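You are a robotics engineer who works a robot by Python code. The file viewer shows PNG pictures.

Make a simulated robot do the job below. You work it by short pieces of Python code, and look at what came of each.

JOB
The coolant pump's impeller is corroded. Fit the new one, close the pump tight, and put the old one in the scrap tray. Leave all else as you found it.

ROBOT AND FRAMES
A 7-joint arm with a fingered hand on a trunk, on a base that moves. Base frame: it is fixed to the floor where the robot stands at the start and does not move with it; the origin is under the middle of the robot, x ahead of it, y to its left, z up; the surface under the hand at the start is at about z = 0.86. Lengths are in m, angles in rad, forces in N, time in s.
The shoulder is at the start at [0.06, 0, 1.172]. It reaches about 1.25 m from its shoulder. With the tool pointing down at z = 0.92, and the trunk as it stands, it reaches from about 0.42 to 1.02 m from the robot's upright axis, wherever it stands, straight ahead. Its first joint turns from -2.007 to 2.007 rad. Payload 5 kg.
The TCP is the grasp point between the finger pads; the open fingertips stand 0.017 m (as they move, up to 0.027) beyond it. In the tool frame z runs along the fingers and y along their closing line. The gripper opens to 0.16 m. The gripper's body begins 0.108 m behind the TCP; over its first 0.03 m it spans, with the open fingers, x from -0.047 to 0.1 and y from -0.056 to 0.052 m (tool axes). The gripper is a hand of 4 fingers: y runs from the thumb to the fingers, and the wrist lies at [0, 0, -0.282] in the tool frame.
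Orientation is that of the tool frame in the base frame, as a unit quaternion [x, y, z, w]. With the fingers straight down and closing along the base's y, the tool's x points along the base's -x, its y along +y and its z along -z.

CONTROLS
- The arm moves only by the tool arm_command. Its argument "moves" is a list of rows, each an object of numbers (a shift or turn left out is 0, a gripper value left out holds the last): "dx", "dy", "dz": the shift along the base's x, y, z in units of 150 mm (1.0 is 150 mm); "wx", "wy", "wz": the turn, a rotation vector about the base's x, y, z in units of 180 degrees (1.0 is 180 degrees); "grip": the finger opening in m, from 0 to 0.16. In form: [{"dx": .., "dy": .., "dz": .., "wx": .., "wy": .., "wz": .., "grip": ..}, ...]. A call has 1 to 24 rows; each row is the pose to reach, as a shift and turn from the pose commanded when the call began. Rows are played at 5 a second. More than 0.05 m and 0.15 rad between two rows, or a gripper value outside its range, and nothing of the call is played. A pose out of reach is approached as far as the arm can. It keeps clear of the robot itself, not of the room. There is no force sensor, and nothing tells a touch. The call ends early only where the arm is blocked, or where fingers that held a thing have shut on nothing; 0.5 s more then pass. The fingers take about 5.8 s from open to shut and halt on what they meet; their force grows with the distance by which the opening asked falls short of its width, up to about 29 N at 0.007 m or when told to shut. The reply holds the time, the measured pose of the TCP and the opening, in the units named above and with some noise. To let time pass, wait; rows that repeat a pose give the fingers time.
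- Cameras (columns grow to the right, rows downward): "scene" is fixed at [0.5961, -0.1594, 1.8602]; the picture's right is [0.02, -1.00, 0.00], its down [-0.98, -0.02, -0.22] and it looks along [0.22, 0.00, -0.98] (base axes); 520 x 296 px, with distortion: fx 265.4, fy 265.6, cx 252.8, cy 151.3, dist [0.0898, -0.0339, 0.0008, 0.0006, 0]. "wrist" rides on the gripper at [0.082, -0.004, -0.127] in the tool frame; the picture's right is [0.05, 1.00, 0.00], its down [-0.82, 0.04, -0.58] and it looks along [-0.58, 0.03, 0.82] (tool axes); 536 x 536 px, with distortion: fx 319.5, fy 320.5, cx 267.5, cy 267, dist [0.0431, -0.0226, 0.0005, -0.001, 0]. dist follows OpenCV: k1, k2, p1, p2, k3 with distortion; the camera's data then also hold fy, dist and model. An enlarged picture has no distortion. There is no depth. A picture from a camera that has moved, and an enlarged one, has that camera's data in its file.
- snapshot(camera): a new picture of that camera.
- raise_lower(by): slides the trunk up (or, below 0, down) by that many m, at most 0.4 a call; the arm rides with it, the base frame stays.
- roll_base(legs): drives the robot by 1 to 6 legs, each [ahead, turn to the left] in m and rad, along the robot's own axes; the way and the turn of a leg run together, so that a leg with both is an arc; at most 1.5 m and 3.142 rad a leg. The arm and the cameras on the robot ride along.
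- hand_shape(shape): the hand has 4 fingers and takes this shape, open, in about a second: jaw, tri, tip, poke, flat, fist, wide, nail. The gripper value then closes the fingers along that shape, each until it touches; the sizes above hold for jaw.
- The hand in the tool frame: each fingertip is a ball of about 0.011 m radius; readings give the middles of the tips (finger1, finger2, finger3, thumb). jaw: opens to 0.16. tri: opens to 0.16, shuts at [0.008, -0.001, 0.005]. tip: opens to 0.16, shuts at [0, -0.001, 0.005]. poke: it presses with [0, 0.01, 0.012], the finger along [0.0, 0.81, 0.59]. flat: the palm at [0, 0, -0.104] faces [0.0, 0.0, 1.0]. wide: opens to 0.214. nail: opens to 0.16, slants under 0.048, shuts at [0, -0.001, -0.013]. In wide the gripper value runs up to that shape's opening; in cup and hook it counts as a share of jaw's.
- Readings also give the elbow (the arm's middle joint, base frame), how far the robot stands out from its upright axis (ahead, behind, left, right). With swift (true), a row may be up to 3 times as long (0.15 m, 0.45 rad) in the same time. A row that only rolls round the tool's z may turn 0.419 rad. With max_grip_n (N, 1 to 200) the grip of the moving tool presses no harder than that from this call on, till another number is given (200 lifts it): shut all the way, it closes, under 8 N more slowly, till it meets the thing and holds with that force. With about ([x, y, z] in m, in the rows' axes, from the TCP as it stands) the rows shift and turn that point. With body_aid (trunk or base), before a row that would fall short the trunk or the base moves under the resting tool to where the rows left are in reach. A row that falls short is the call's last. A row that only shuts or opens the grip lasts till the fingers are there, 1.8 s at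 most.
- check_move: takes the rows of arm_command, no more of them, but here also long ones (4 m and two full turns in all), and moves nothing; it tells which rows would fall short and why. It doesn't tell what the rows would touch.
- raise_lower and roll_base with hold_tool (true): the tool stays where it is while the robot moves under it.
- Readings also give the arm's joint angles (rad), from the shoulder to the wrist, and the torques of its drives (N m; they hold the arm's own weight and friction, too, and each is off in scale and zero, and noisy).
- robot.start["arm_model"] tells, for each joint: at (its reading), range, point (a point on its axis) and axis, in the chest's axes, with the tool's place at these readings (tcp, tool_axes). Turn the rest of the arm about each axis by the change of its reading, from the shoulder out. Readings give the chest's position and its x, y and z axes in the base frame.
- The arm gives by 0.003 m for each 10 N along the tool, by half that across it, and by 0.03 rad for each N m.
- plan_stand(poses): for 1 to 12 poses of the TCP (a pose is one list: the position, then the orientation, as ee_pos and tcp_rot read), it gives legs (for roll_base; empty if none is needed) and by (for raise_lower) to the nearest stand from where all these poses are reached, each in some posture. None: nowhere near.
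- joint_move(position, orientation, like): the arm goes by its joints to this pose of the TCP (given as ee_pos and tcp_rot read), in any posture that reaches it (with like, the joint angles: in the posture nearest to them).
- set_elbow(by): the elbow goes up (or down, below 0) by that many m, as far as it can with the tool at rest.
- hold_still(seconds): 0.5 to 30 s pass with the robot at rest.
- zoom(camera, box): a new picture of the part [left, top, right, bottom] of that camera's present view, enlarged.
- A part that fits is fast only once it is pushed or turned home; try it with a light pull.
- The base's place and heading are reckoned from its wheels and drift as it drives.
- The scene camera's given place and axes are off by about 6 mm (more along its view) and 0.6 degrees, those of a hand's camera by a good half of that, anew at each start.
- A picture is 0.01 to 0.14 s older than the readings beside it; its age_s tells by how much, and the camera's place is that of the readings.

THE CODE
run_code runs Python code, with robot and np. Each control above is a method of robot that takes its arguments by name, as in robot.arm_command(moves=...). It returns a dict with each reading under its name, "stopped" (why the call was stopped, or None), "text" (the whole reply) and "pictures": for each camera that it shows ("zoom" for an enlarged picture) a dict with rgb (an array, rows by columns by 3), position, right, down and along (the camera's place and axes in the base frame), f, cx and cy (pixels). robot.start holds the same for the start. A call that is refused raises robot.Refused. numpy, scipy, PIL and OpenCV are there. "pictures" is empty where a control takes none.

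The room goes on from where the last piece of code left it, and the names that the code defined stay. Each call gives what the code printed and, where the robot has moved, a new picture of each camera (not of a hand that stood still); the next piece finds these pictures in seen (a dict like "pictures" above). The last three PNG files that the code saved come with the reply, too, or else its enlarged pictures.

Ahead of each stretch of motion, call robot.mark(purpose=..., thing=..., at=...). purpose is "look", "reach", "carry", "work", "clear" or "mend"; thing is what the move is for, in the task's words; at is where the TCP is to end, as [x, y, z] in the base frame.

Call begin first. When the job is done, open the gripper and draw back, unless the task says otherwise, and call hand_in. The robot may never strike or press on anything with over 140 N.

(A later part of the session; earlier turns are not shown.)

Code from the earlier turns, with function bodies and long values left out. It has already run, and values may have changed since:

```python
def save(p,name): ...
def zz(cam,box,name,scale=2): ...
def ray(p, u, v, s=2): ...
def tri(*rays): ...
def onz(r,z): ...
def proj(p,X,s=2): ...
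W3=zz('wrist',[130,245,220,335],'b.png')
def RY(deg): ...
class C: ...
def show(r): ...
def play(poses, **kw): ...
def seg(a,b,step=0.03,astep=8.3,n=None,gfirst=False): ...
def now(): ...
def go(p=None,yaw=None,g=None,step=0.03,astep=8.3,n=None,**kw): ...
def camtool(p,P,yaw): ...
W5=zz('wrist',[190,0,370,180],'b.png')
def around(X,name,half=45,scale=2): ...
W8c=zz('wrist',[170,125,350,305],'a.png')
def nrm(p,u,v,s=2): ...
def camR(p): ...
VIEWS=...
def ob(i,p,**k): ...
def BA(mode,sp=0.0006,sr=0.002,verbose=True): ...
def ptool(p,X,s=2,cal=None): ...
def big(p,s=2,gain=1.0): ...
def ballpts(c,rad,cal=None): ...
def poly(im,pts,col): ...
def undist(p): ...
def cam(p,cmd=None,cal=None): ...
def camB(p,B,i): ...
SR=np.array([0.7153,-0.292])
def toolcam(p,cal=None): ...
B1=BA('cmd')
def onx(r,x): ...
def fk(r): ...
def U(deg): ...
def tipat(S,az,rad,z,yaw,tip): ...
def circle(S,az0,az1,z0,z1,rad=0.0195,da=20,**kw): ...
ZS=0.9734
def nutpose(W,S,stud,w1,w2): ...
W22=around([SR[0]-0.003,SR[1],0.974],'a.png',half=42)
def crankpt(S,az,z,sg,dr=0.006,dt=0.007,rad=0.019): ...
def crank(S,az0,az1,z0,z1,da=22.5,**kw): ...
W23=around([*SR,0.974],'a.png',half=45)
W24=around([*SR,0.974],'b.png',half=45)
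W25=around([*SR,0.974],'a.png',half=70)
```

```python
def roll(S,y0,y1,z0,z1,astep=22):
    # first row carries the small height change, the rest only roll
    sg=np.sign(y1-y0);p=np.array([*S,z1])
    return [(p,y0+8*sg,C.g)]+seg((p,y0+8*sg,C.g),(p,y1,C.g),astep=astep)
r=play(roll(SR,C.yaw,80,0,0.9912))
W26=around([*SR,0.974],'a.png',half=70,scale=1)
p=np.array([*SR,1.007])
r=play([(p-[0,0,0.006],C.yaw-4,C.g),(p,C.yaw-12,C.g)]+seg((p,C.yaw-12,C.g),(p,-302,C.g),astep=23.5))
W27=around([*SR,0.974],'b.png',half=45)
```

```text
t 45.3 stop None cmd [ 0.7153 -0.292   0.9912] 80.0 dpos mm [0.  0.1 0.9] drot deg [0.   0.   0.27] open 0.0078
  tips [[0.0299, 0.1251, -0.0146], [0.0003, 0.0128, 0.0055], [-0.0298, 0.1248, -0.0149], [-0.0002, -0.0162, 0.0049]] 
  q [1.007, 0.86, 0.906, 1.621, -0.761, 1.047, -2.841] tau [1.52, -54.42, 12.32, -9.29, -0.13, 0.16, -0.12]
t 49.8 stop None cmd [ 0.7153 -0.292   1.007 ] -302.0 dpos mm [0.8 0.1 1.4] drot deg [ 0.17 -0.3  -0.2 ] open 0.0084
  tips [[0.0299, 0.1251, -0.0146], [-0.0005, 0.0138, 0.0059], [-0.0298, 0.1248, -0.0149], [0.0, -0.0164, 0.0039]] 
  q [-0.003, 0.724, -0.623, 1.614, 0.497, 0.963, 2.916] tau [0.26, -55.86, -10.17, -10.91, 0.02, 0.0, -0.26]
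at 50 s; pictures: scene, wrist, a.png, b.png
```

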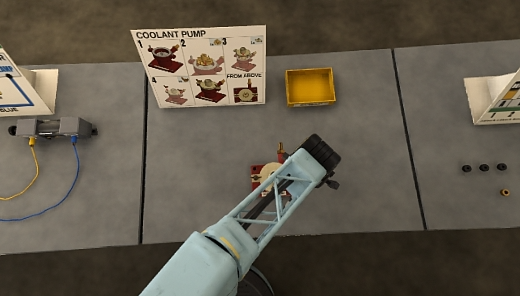

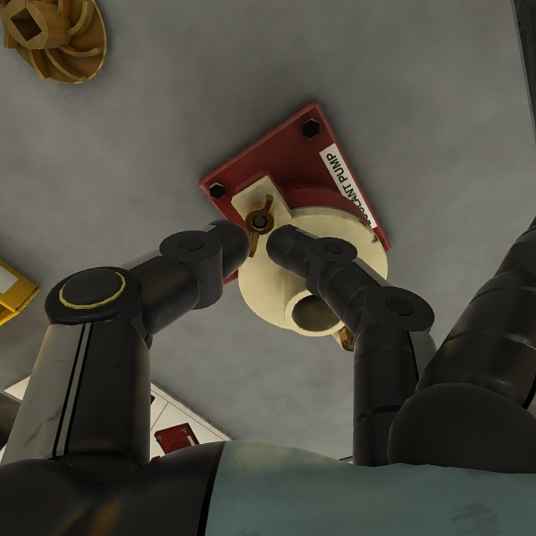

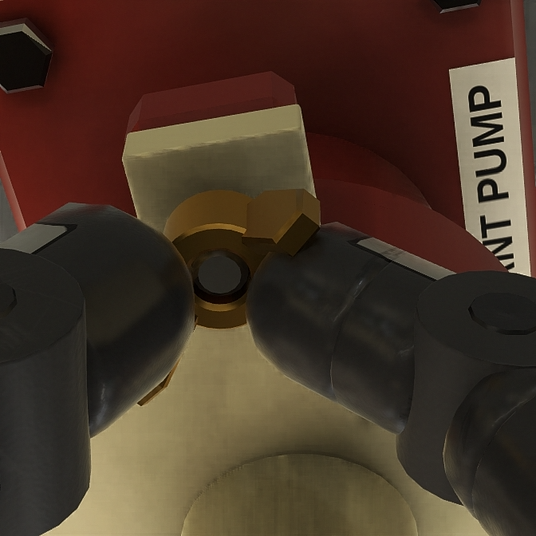

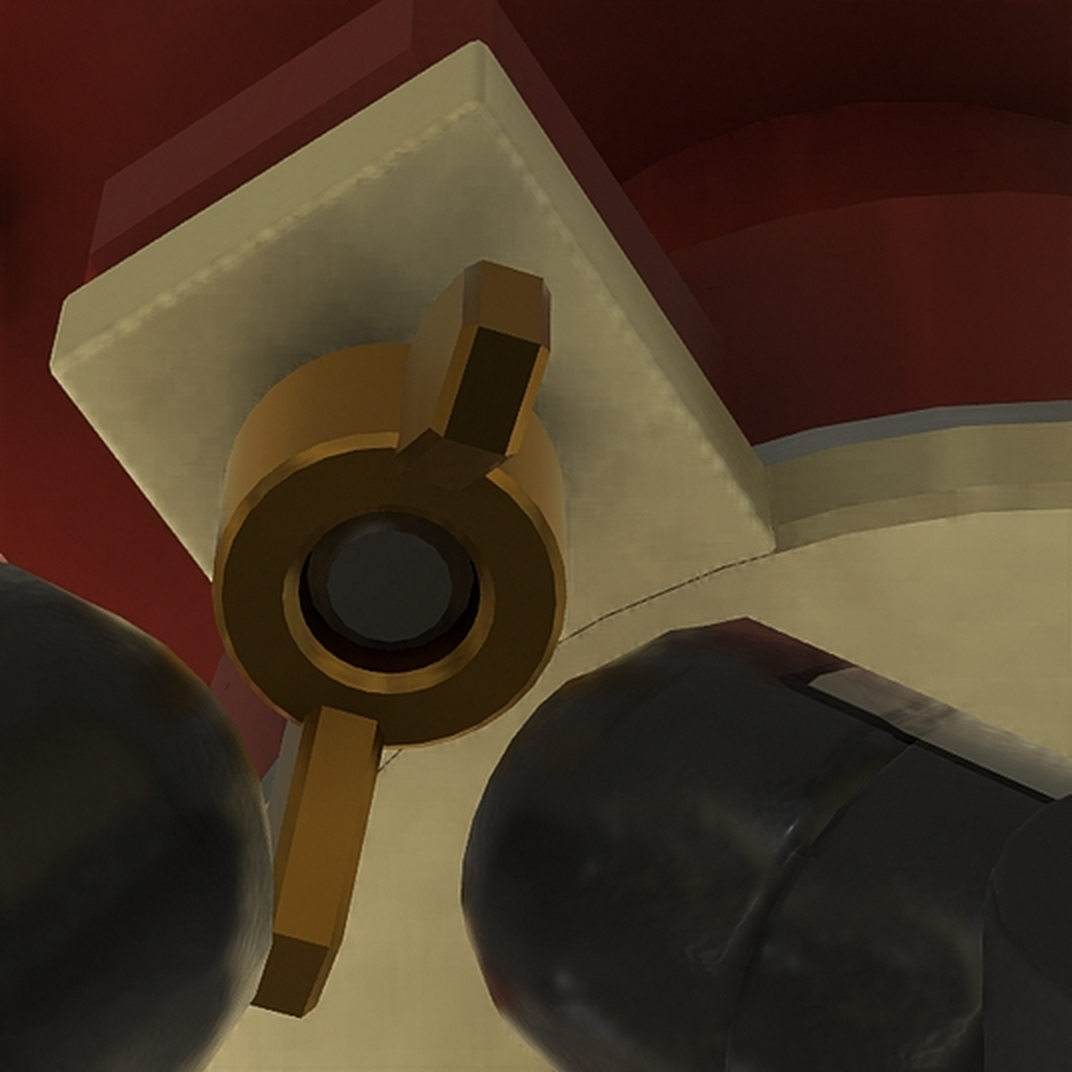

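```python
nutpose(W27,SR,(389,586),(291,976),(493,391))
def stroke(S,rise,y0,y1,turn,back=True,yb=None):
    # rise: nut's rise at the start; turn: change of rise in this stroke
    z=0.9878+rise+turn*0.5; sg=np.sign(y1-y0)
    p=np.array([*S,z])
    r=play([(p+[0,0,0.005],y0,C.g),(p,y0+2*sg,C.g),(p,y0+10*sg,C.g)]+seg((p,y0+10*sg,C.g),(p,y1,C.g),astep=23.5))
    Wa=around([*S,0.974],'a.png',half=70,scale=1)
    if r['stopped'] or not back: return Wa
    return unwind(S,rise+turn,y0 if yb is None else yb)
def unwind(S,rise,y0):
    sg=np.sign(C.yaw-y0)
    p=np.array([*S,1.0035+rise])
    r=play([(p-[0,0,0.006],C.yaw-4*sg,C.g),(p,C.yaw-12*sg,C.g)]+seg((p,C.yaw-12*sg,C.g),(p,y0,C.g),astep=23.5))
    return around([*S,0.974],'b.png',half=45)
W28=stroke(SR,0.0036,-302,80,0.00125)
```

```text
wingtop over stud 10.98 mm  az 43.1  span 31.8 err 0.13 camoff [ 0.6 -0.1  0. ]
t 54.6 stop None cmd [ 0.7153 -0.292   0.992 ] 80.0 dpos mm [ 0.3 -0.2  2.2] drot deg [-0.07  0.09  0.34] open 0.0087
  tips [[0.0299, 0.1251, -0.0146], [-0.0005, 0.0138, 0.0059], [-0.0298, 0.1248, -0.0149], [0.0, -0.0164, 0.0039]] 
  q [1.005, 0.859, 0.906, 1.618, -0.756, 1.051, -2.843] tau [0.4, -56.67, 13.06, -9.46, -0.01, 0.03, -0.25]
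t 59.2 stop None cmd [ 0.7153 -0.292   1.0084] -302.0 dpos mm [ 0.9 -0.4  1.9] drot deg [ 0.04  0.16 -0.2 ] open 0.0081
  tips [[0.0299, 0.1251, -0.0146], [-0.0005, 0.0138, 0.0059], [-0.0298, 0.1248, -0.0149], [0.0001, -0.0164, 0.0036]] 
  q [-0.01, 0.731, -0.635, 1.607, 0.501, 0.976, 2.911] tau [-0.18, -54.68, -10.06, -10.9, -0.12, 0.09, -0.09]
at 59 s; pictures: scene, wrist, a.png, b.png
```

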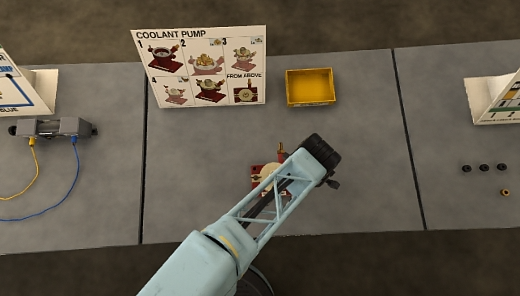

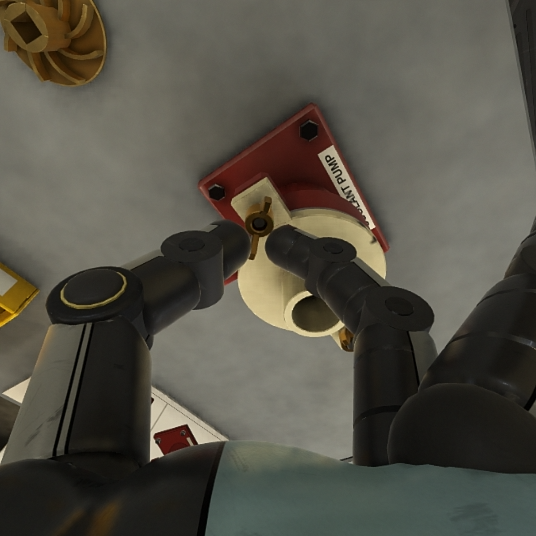

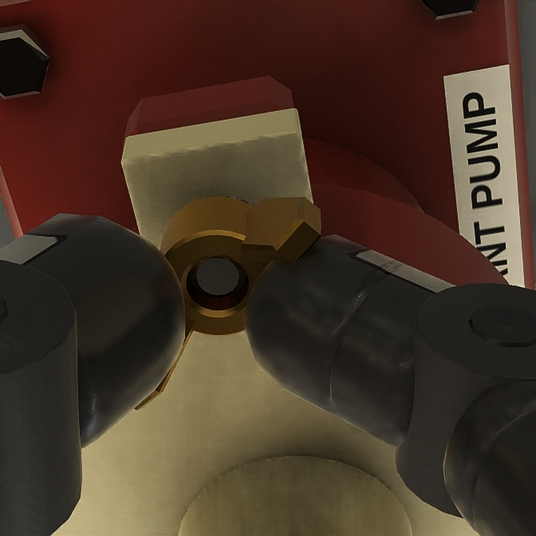

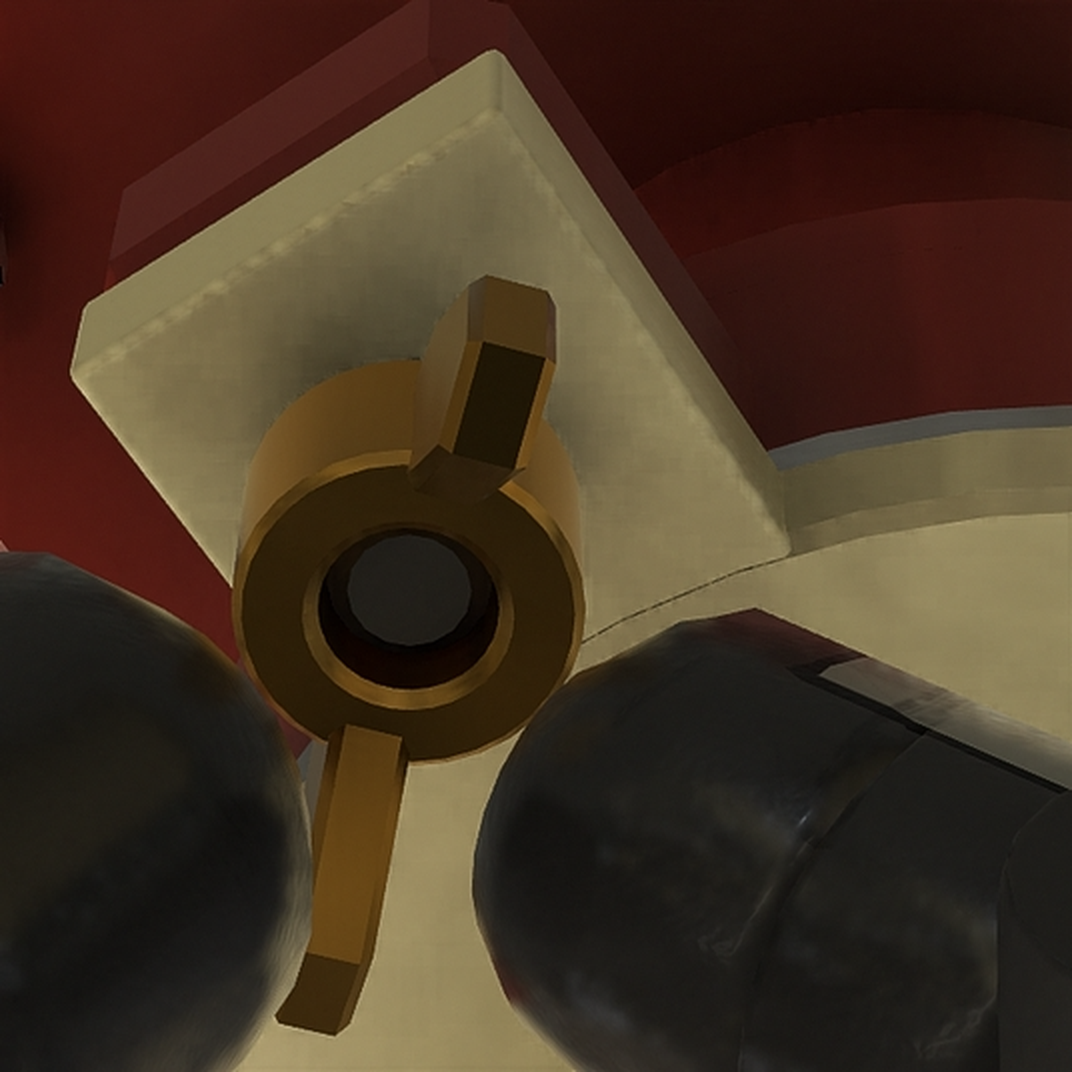

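```python
nutpose(W28,SR,(409,590),(321,994),(499,408))
a=cam(W28);a['position']=a['position']+np.array([*SR,ZS])-onz(ray(a,409,590),ZS)
ZC=0.9607
AN=dict(eRf=onz(ray(a,72,375),ZC),eRn=onz(ray(a,499,114),ZC),E2=onz(ray(a,790,555),ZC));print(AN)
def nutpose2(W,S,w1,w2,**an):
    a=cam(W); offs=[AN[k]-onz(ray(a,*v),AN[k][2]) for k,v in an.items()];off=np.mean(offs,0); a['position']=a['position']+off
    best=None
    for z in np.arange(0.975,1.0,0.00002):
        A=onz(ray(a,*w1),z);B=onz(ray(a,*w2),z);e=np.linalg.norm((A+B)[:2]/2-S)
        if best is None or e<best[0]: best=(e,z,np.degrees(np.arctan2(*(A-B)[1::-1])),np.linalg.norm(A-B))
    print('rise %.2f mm  az %.1f  span %.1f err %.2f'%((best[1]-ZS)*1000-7.43,best[2],best[3]*1000,best[0]*1000),'camoff',np.round(np.array(offs)[:,:2]*1000,1).tolist())
W29=stroke(SR,0.00485,-302,80,0.00125)
```

```text
wingtop over stud 12.32 mm  az 45.1  span 31.9 err 0.10 camoff [-0.4 -1.3  0. ]
{'eRf': array([ 0.7276, -0.3052,  0.9607]), 'eRn': array([ 0.7022, -0.3065,  0.9607]), 'E2': array([ 0.7006, -0.2784,  0.9607])}
t 64.0 stop None cmd [ 0.7153 -0.292   0.9933] 80.0 dpos mm [ 0.2 -0.3  1.5] drot deg [-0.16  0.01  0.18] open 0.0068
  tips [[0.0299, 0.1251, -0.0146], [-0.0005, 0.0138, 0.0059], [-0.0298, 0.1248, -0.0149], [0.0001, -0.0164, 0.0036]] 
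  q [1.007, 0.859, 0.908, 1.621, -0.763, 1.051, -2.84] tau [-1.23, -57.0, 14.1, -10.07, 0.14, -0.04, -0.22]
t 68.7 stop None cmd [ 0.7153 -0.292   1.0096] -302.0 dpos mm [-0.5  0.3  2.6] drot deg [ 0.27 -0.25 -0.1 ] open 0.0068
  tips [[0.0299, 0.1251, -0.0146], [-0.0005, 0.0138, 0.0059], [-0.0298, 0.1248, -0.0149], [0.0001, -0.0164, 0.0036]] 
  q [-0.003, 0.721, -0.623, 1.616, 0.496, 0.965, 2.913] tau [-0.87, -55.48, -10.31, -12.02, 0.1, -0.07, -0.34]
at 69 s; pictures: scene, wrist, a.png, b.png
```

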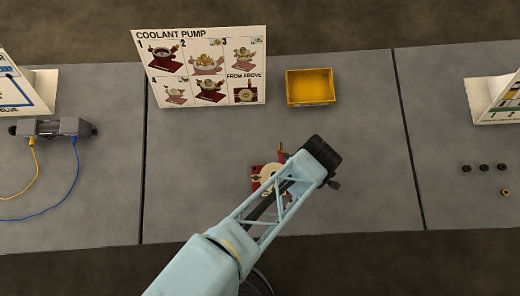

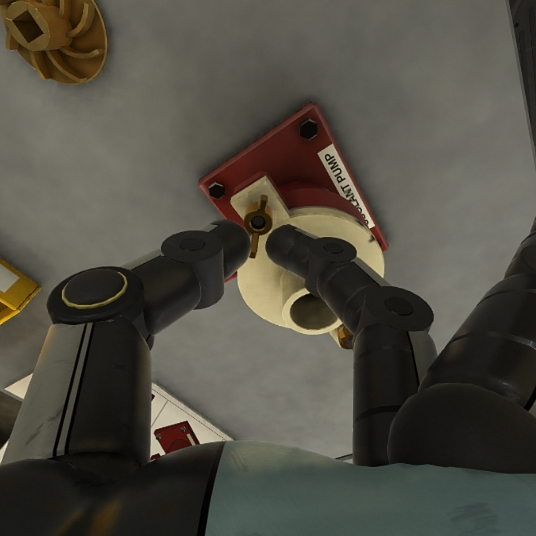

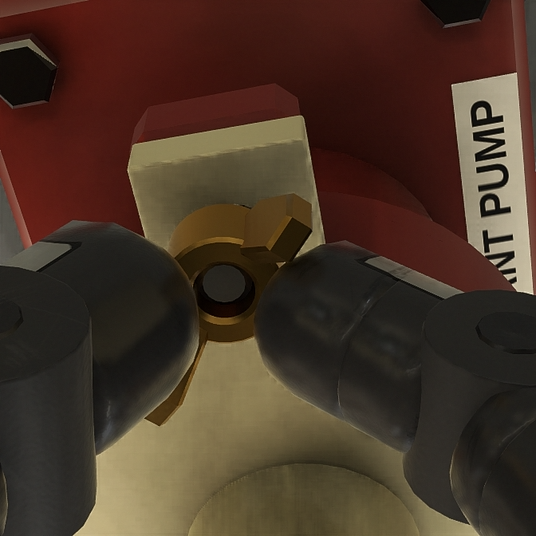

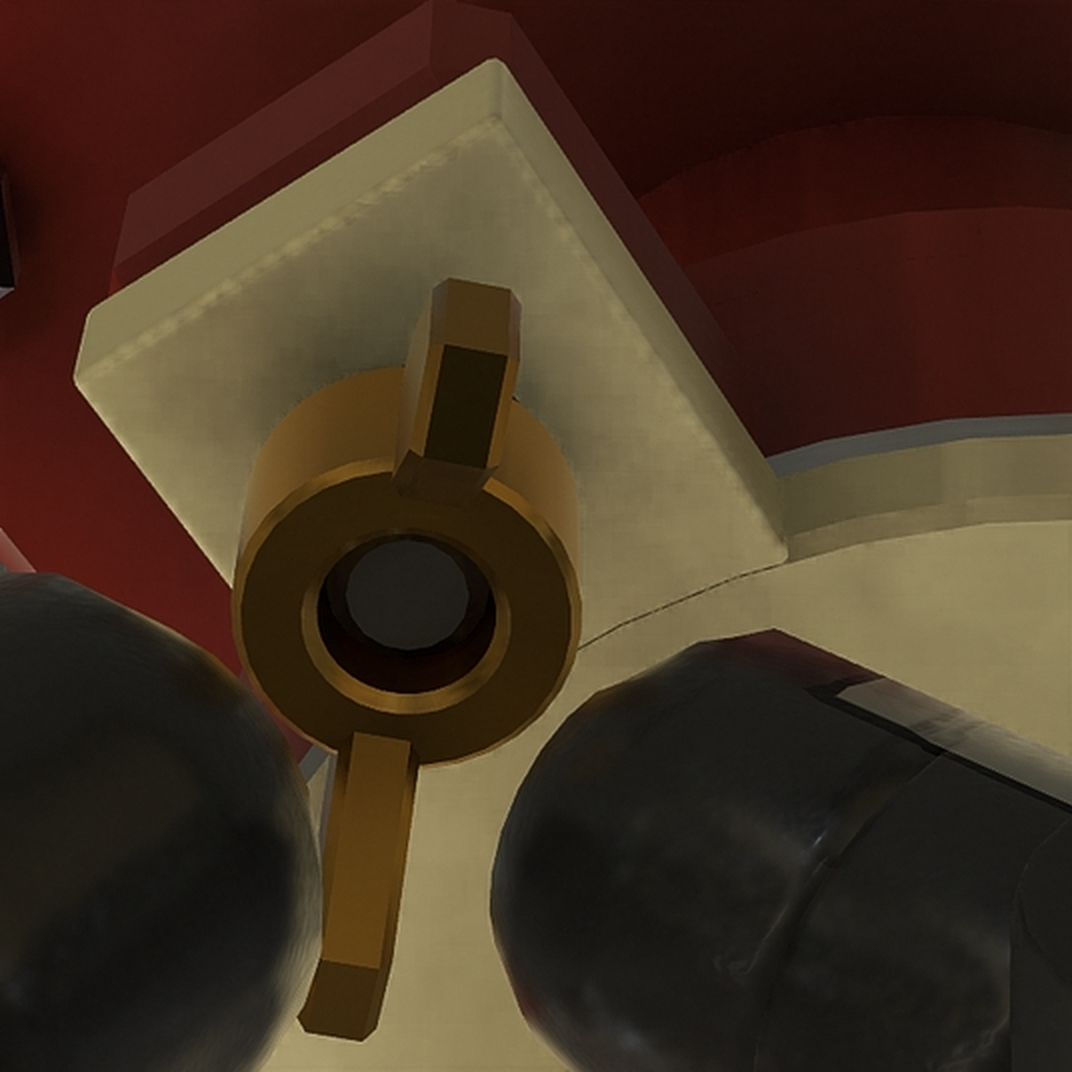

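```python
nutpose(W29,SR,(407,595),(344,1001),(466,405))
robot.mark(purpose='reach',thing='right wing nut',at=[*SR,0.981])
r=play(seg(now(),([*SR,0.995],-305,0.027),n=3,gfirst=True)+seg(([*SR,0.995],-305,0.027),([*SR,0.9807],-305,0.027),n=3))
r=go(g=0.008,max_grip_n=6)
W30=around([*SR,0.974],'a.png',half=70)
```

```text
wingtop over stud 12.24 mm  az 49.6  span 31.9 err 0.06 camoff [-0.8 -0.7  0. ]
t 70.4 stop None cmd [ 0.7153 -0.292   0.9807] -305.0 dpos mm [-0.7  1.8  1.2] drot deg [0.25 0.26 0.28] open 0.0265
  tips [[0.0299, 0.1251, -0.0146], [0.0006, 0.0247, 0.007], [-0.0298, 0.1248, -0.0149], [0.0003, -0.0259, 0.0047]] 
  q [-0.073, 0.798, -0.735, 1.625, 0.623, 0.972, 2.873] tau [0.55, -55.07, -12.7, -10.94, 0.29, 0.17, -0.29]
t 71.7 stop None cmd [ 0.7153 -0.292   0.9807] -305.0 dpos mm [-0.2  1.6  0.7] drot deg [0.36 0.06 0.28] open 0.0127
  tips [[0.0294, 0.1136, -0.0054], [0.0002, 0.0157, 0.0065], [-0.0292, 0.1135, -0.0057], [0.0004, -0.0193, 0.0044]] 
  q [-0.073, 0.798, -0.735, 1.625, 0.625, 0.972, 2.871] tau [-0.44, -57.07, -12.47, -10.74, -0.04, 0.47, -0.11]
at 72 s; pictures: scene, wrist, a.png
```

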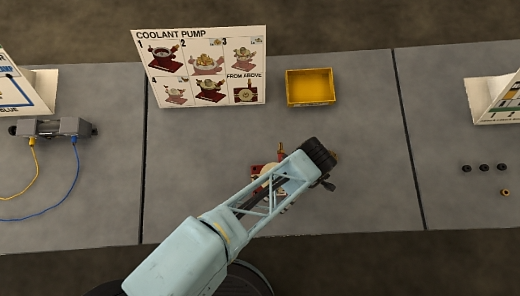

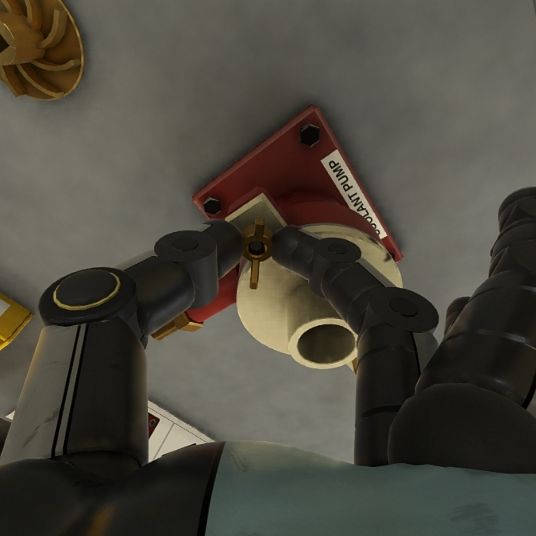

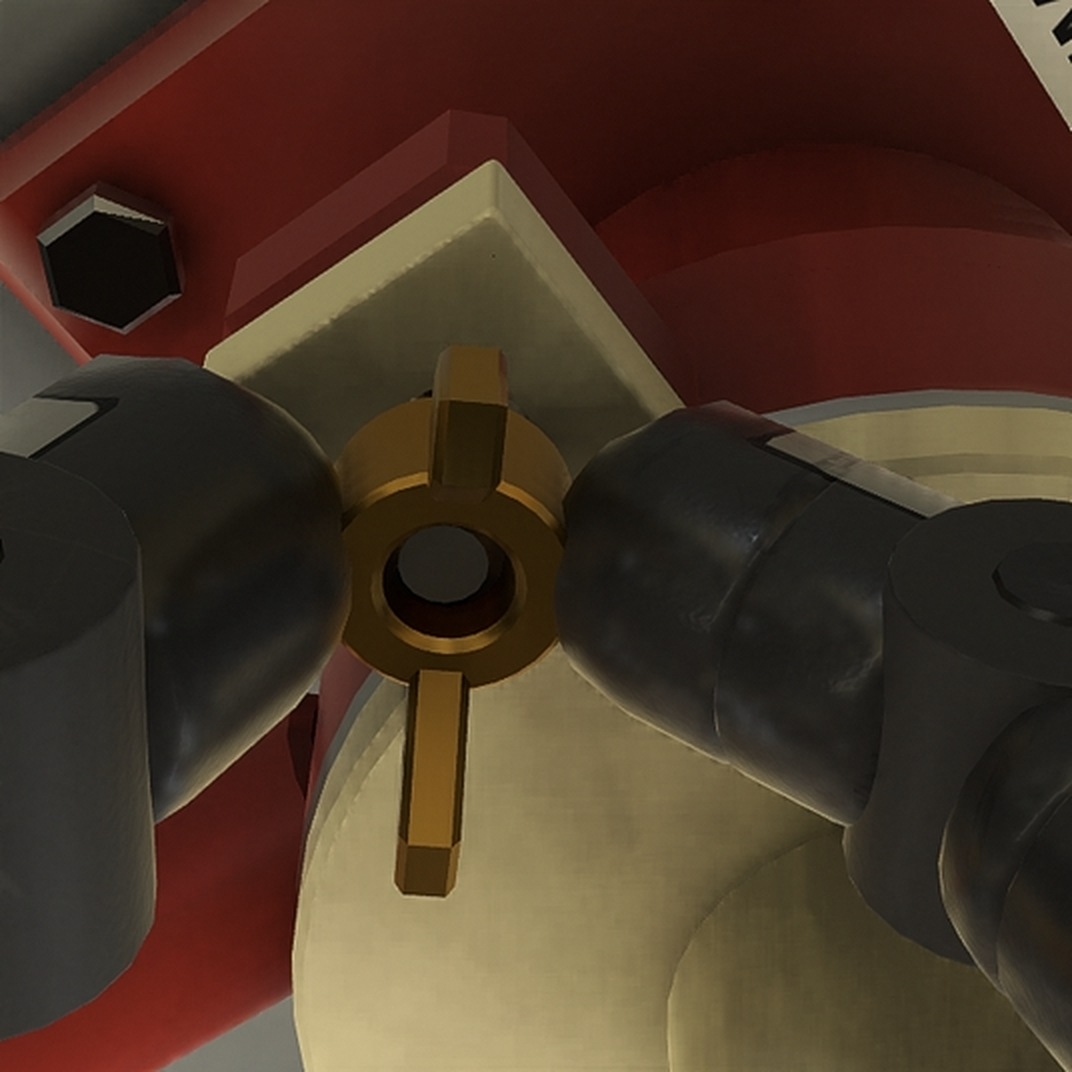

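```python
NR=np.array([0.665,-0.405])
robot.mark(purpose='carry',thing='right wing nut',at=[*NR,0.878])
r=go([*SR,1.0],step=0.004)
W31=around([*SR,0.994],'a.png',half=50)
# table height from the new impeller's disc and the base plate
a=cam(W3,(VIEWS[0]['cmd']));
W31b=around([0.797,-0.44,0.87],'b.png',half=70)
```

```text
t 73.0 stop None cmd [ 0.7153 -0.292   1.    ] -305.0 dpos mm [0.2 1.7 0.4] drot deg [0.36 0.06 0.28] open 0.0121
  tips [[0.03, 0.0983, 0.0043], [0.0002, 0.0157, 0.0065], [-0.0295, 0.098, 0.0036], [0.0004, -0.0193, 0.0044]] 
  q [-0.08, 0.778, -0.749, 1.614, 0.609, 0.998, 2.883] tau [-0.59, -55.13, -12.86, -11.61, 0.04, 0.19, -0.21]
at 73 s; pictures: scene, wrist, a.png, b.png
```

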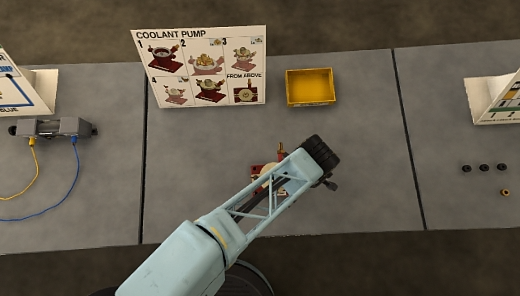

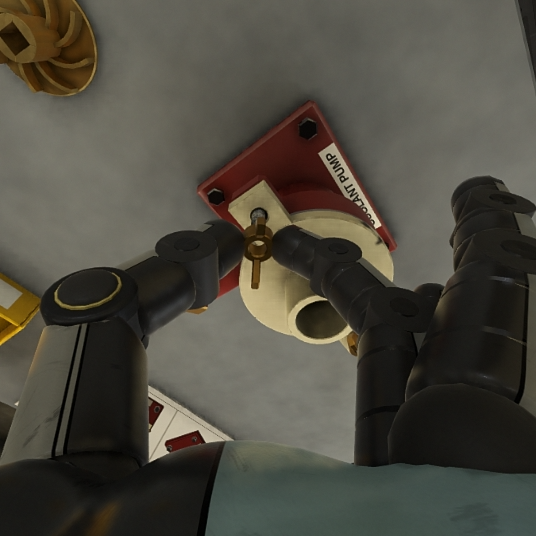

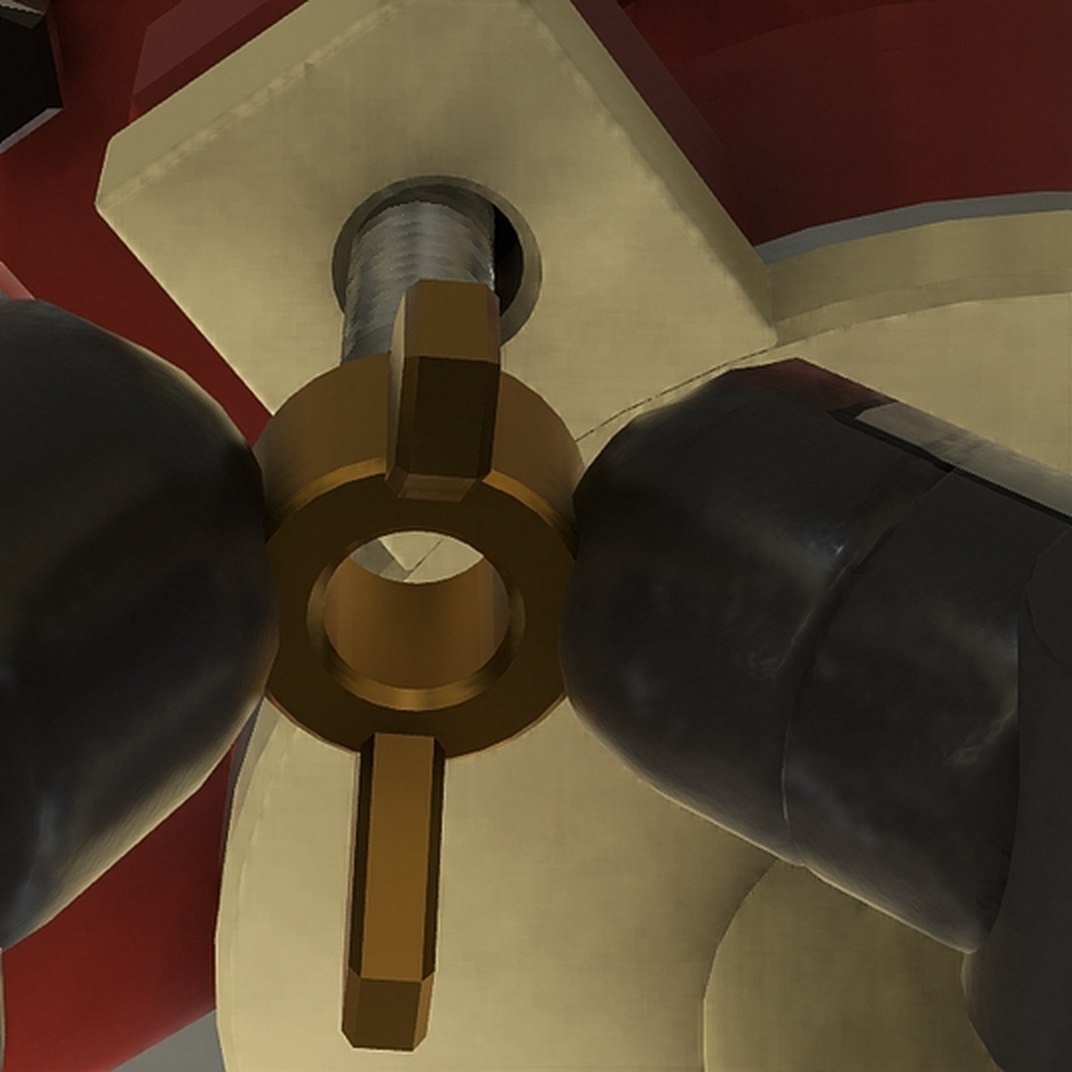

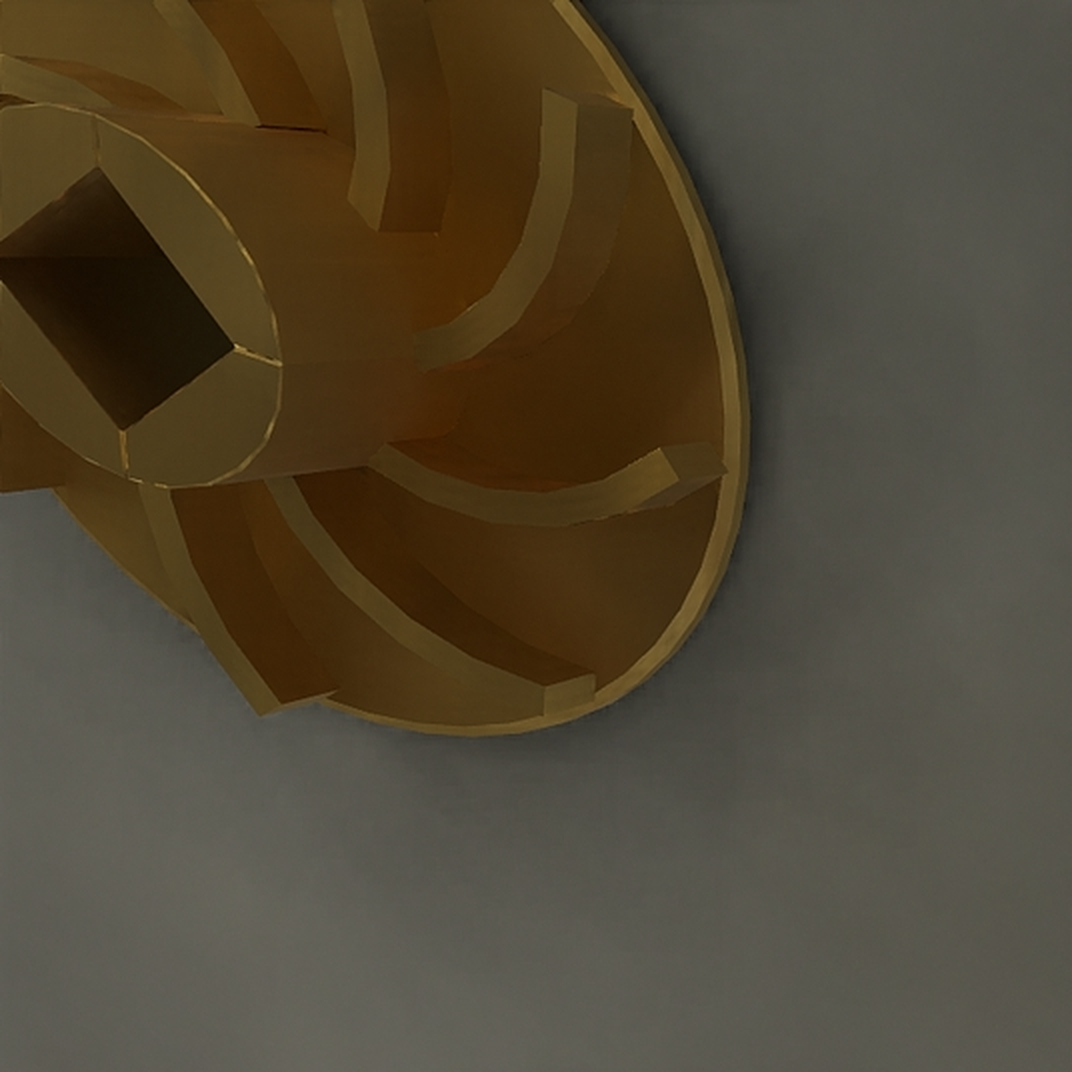

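```python
a=camB(W3,B1,0);b=cam(W31b)
cs=[]
for u,v in [((515,683),(235,346)),((516,760),(124,431)),((407,672),(98,165))]:
    x=tri(ray(a,*u),ray(b,*v));print(x);cs.append(x[0])
zt=np.mean(cs,0)[2];IMP=onz(ray(a,463,716),zt);print('imp top',IMP)
for z in (0.852,0.855,0.858,0.861): 
    print(z,'near bottom rim',np.linalg.norm((onz(ray(a,480,328),z)-IMP)[:2]),'left',np.linalg.norm((onz(ray(a,247,505),z)-IMP)[:2]),'right',np.linalg.norm((onz(ray(a,799,575),z)-IMP)[:2]),'b',np.linalg.norm((onz(ray(b,750,400),z)-IMP)[:2]))
a=camB(W8c,B1,3);b=cam(W25);c=camB(W5,B1,1)
x=tri(ray(a,963,139),ray(b,845,352),ray(c,178,871));print(x)
for z in (0.852,0.855,0.858,0.861): print(z,onz(ray(a,944,108),z)-x[0])
r=play(seg(now(),([0.69,-0.375,0.998],-280,C.g),n=4)+seg(([0.69,-0.375,0.998],-280,C.g),([0.668,-0.402,0.97],-270,C.g),n=2)+seg(([0.668,-0.402,0.97],-270,C.g),([*NR,0.89],-270,C.g),n=4))
W32=around([*NR,0.884],'a.png',half=70)
```

```text
(array([ 0.7904, -0.4332,  0.8908]), [0.0004007858369840117, 0.00040078583698392517])
(array([ 0.8029, -0.4345,  0.8911]), [0.00033398248501460744, 0.00033398248501448347])
(array([ 0.7886, -0.4458,  0.8915]), [0.0003419081989963573, 0.00034190819899624405])
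imp top [ 0.7958 -0.4397  0.8911]
0.852 near bottom rim 0.030264371676211033 left 0.037815821801759894 right 0.03445253512555697 b 0.03176661631985356
0.855 near bottom rim 0.032422895747017844 left 0.03658306002253515 right 0.03460532362499841 b 0.03301144912197109
0.858 near bottom rim 0.034626850470075965 left 0.035532264566748 right 0.03496360014927965 b 0.03426116935773597
0.861 near bottom rim 0.03686808928492057 left 0.0346799799946504 right 0.03552114740828683 b 0.03551526109004029
(array([ 0.6565, -0.3093,  0.8656]), [0.00029439548128463663, 0.0001584313090223272, 0.00017825001159171286])
0.852 [ 0.0011 -0.0008 -0.0136]
0.855 [ 0.0017 -0.0015 -0.0106]
0.858 [ 0.0024 -0.0023 -0.0076]
0.861 [ 0.003  -0.003  -0.0046]
t 75.4 stop None cmd [ 0.665 -0.405  0.89 ] -270.0 dpos mm [ 1.3 -0.7 -0.8] drot deg [ 0.16  0.   -0.24] open 0.0121
  tips [[0.03, 0.0983, 0.0043], [0.0002, 0.0157, 0.0065], [-0.0295, 0.098, 0.0036], [0.0004, -0.0193, 0.0044]] 
  q [0.225, 0.881, -0.541, 1.609, 0.578, 0.819, 2.136] tau [0.69, -60.51, -9.64, -11.0, 0.03, 0.1, -0.12]
at 75 s; pictures: scene, wrist, a.png
```

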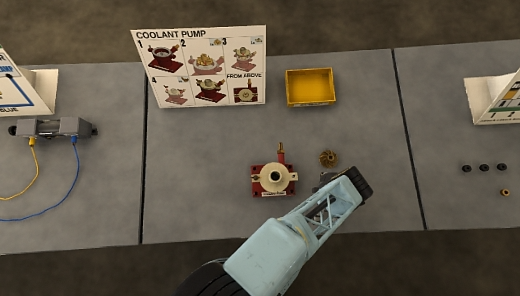

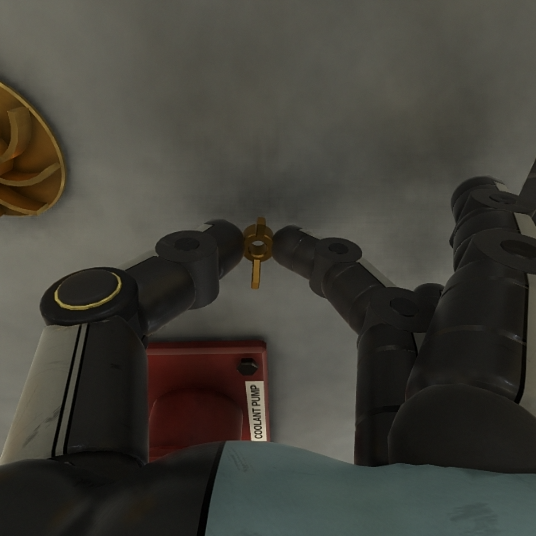

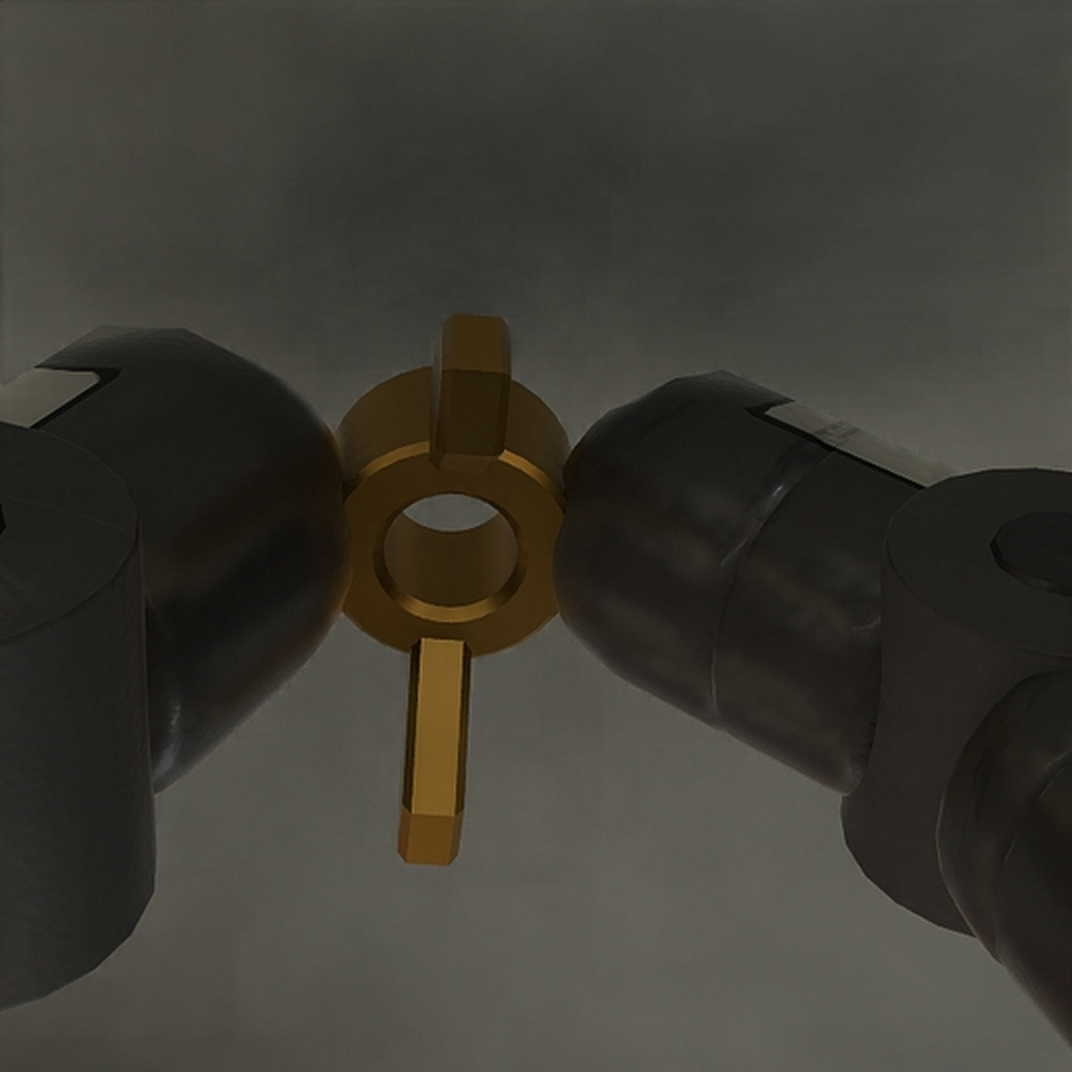

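```python
r=go([*NR,0.8755],step=0.004)
W33=around([*NR,0.869],'a.png',half=70)
```

```text
t 76.5 stop None cmd [ 0.665  -0.405   0.8755] -270.0 dpos mm [-0.1  0.5  3.2] drot deg [ 0.   -0.16 -0.32] open 0.0126
  tips [[0.03, 0.0983, 0.0043], [-0.0001, 0.0168, 0.0064], [-0.0295, 0.098, 0.0036], [-0.0006, -0.018, 0.004]] 
  q [0.229, 0.894, -0.532, 1.613, 0.588, 0.799, 2.128] tau [0.78, -56.65, -10.05, -7.84, -0.12, -0.02, -0.19]
at 77 s; pictures: scene, wrist, a.png
```

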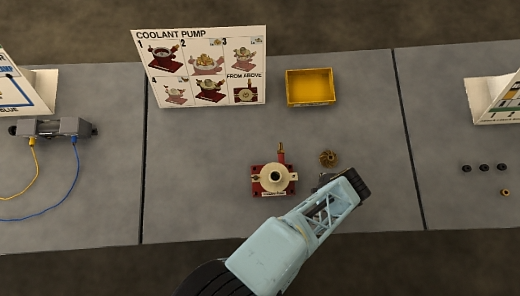

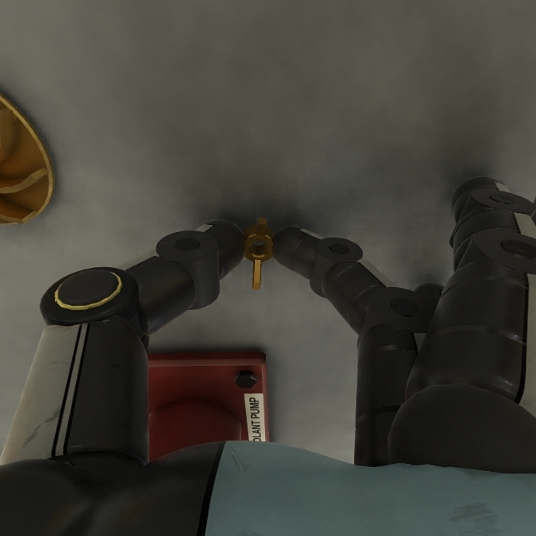

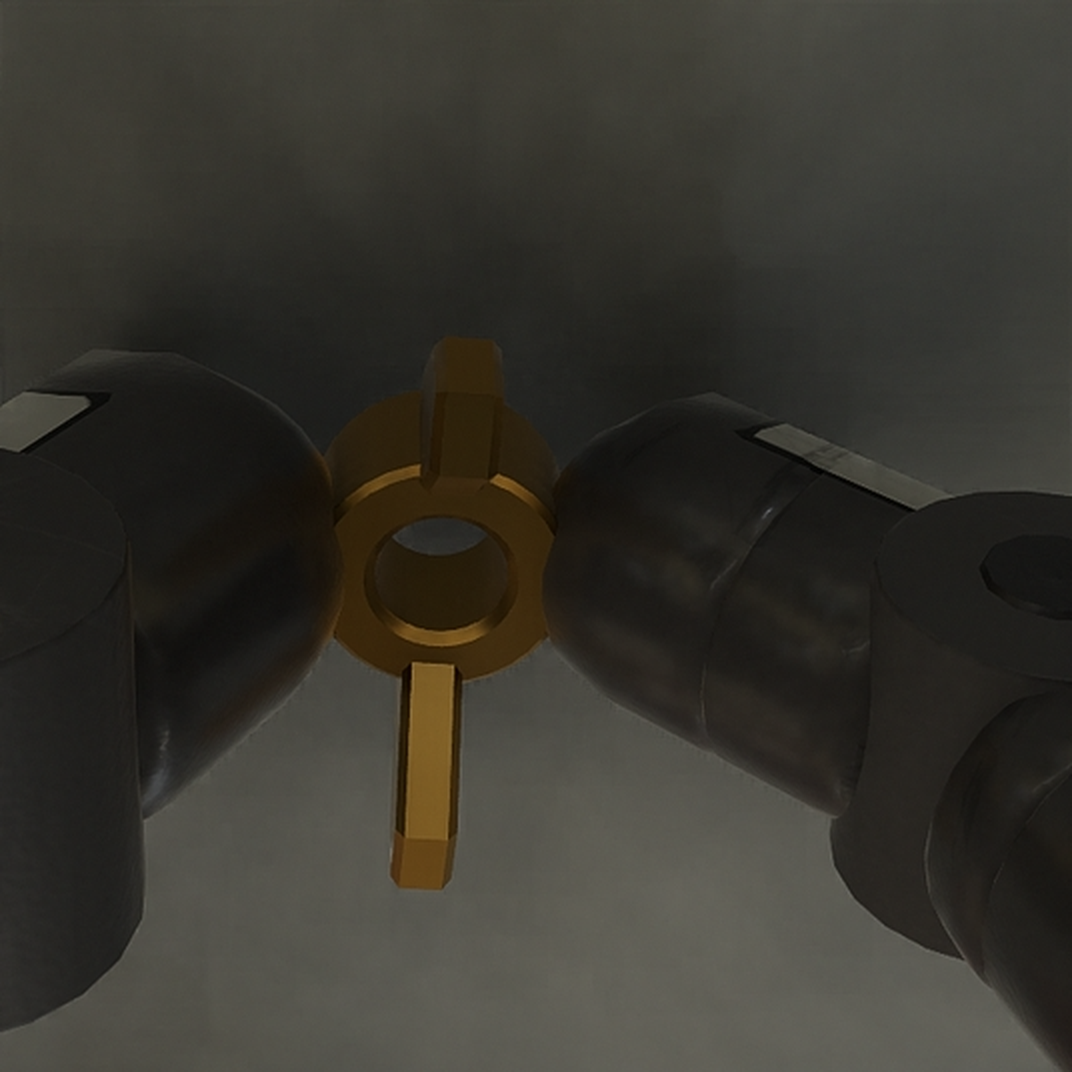

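```python
robot.mark(purpose='clear',thing='right wing nut',at=[*NR,0.92])
p=np.array([*NR,0.8772])
r=play([(p,C.yaw,0.026),(p,C.yaw,0.026),(p+[0,0,0.002],C.yaw,0.026),(p+[0,0,0.012],C.yaw,0.026),(p+[0,0,0.04],C.yaw,0.026)])
W34=around([*NR,0.869],'a.png',half=50)
SL=np.array([0.7067,-0.1644])
robot.mark(purpose='reach',thing='left wing nut of the pump cover',at=[*SL,0.988])
a=([0.668,-0.395,1.0],-270,0.007);b=([0.678,-0.34,1.035],-266,0.007);c=([0.703,-0.19,1.03],-260,0.007);d=([*SL,1.004],-258,0.007)
r=play(seg(now(),a,0.04,gfirst=True)+seg(a,b,0.04)+seg(b,c,0.04)+seg(c,d,0.02),max_grip_n=15)
W35=around([*SL,0.974],'b.png',half=45)
```

```text
t 78.0 stop None cmd [ 0.665  -0.405   0.9172] -270.0 dpos mm [-0.5 -1.5  0.8] drot deg [-0.08 -0.08 -0.32] open 0.0252
  tips [[0.0296, 0.116, -0.0088], [-0.0005, 0.023, 0.0061], [-0.03, 0.1167, -0.0076], [0.0006, -0.0258, 0.0037]] 
  q [0.211, 0.845, -0.564, 1.611, 0.56, 0.852, 2.147] tau [1.21, -61.09, -9.93, -10.76, -0.07, 0.11, -0.06]
t 80.8 stop None cmd [ 0.7067 -0.1644  1.004 ] -258.0 dpos mm [-1.3 -0.1  1. ] drot deg [ 0.09 -0.07  0.18] open 0.0072
  tips [[0.0311, 0.1239, -0.0149], [-0.0002, 0.0146, 0.006], [-0.0294, 0.1243, -0.015], [-0.0007, -0.0155, 0.0039]] 
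  q [-0.18, 0.634, -0.585, 1.768, 0.443, 0.873, 2.325] tau [-1.23, -50.64, -7.35, -10.95, -0.06, -0.09, -0.24]
at 81 s; pictures: scene, wrist, a.png, b.png
```

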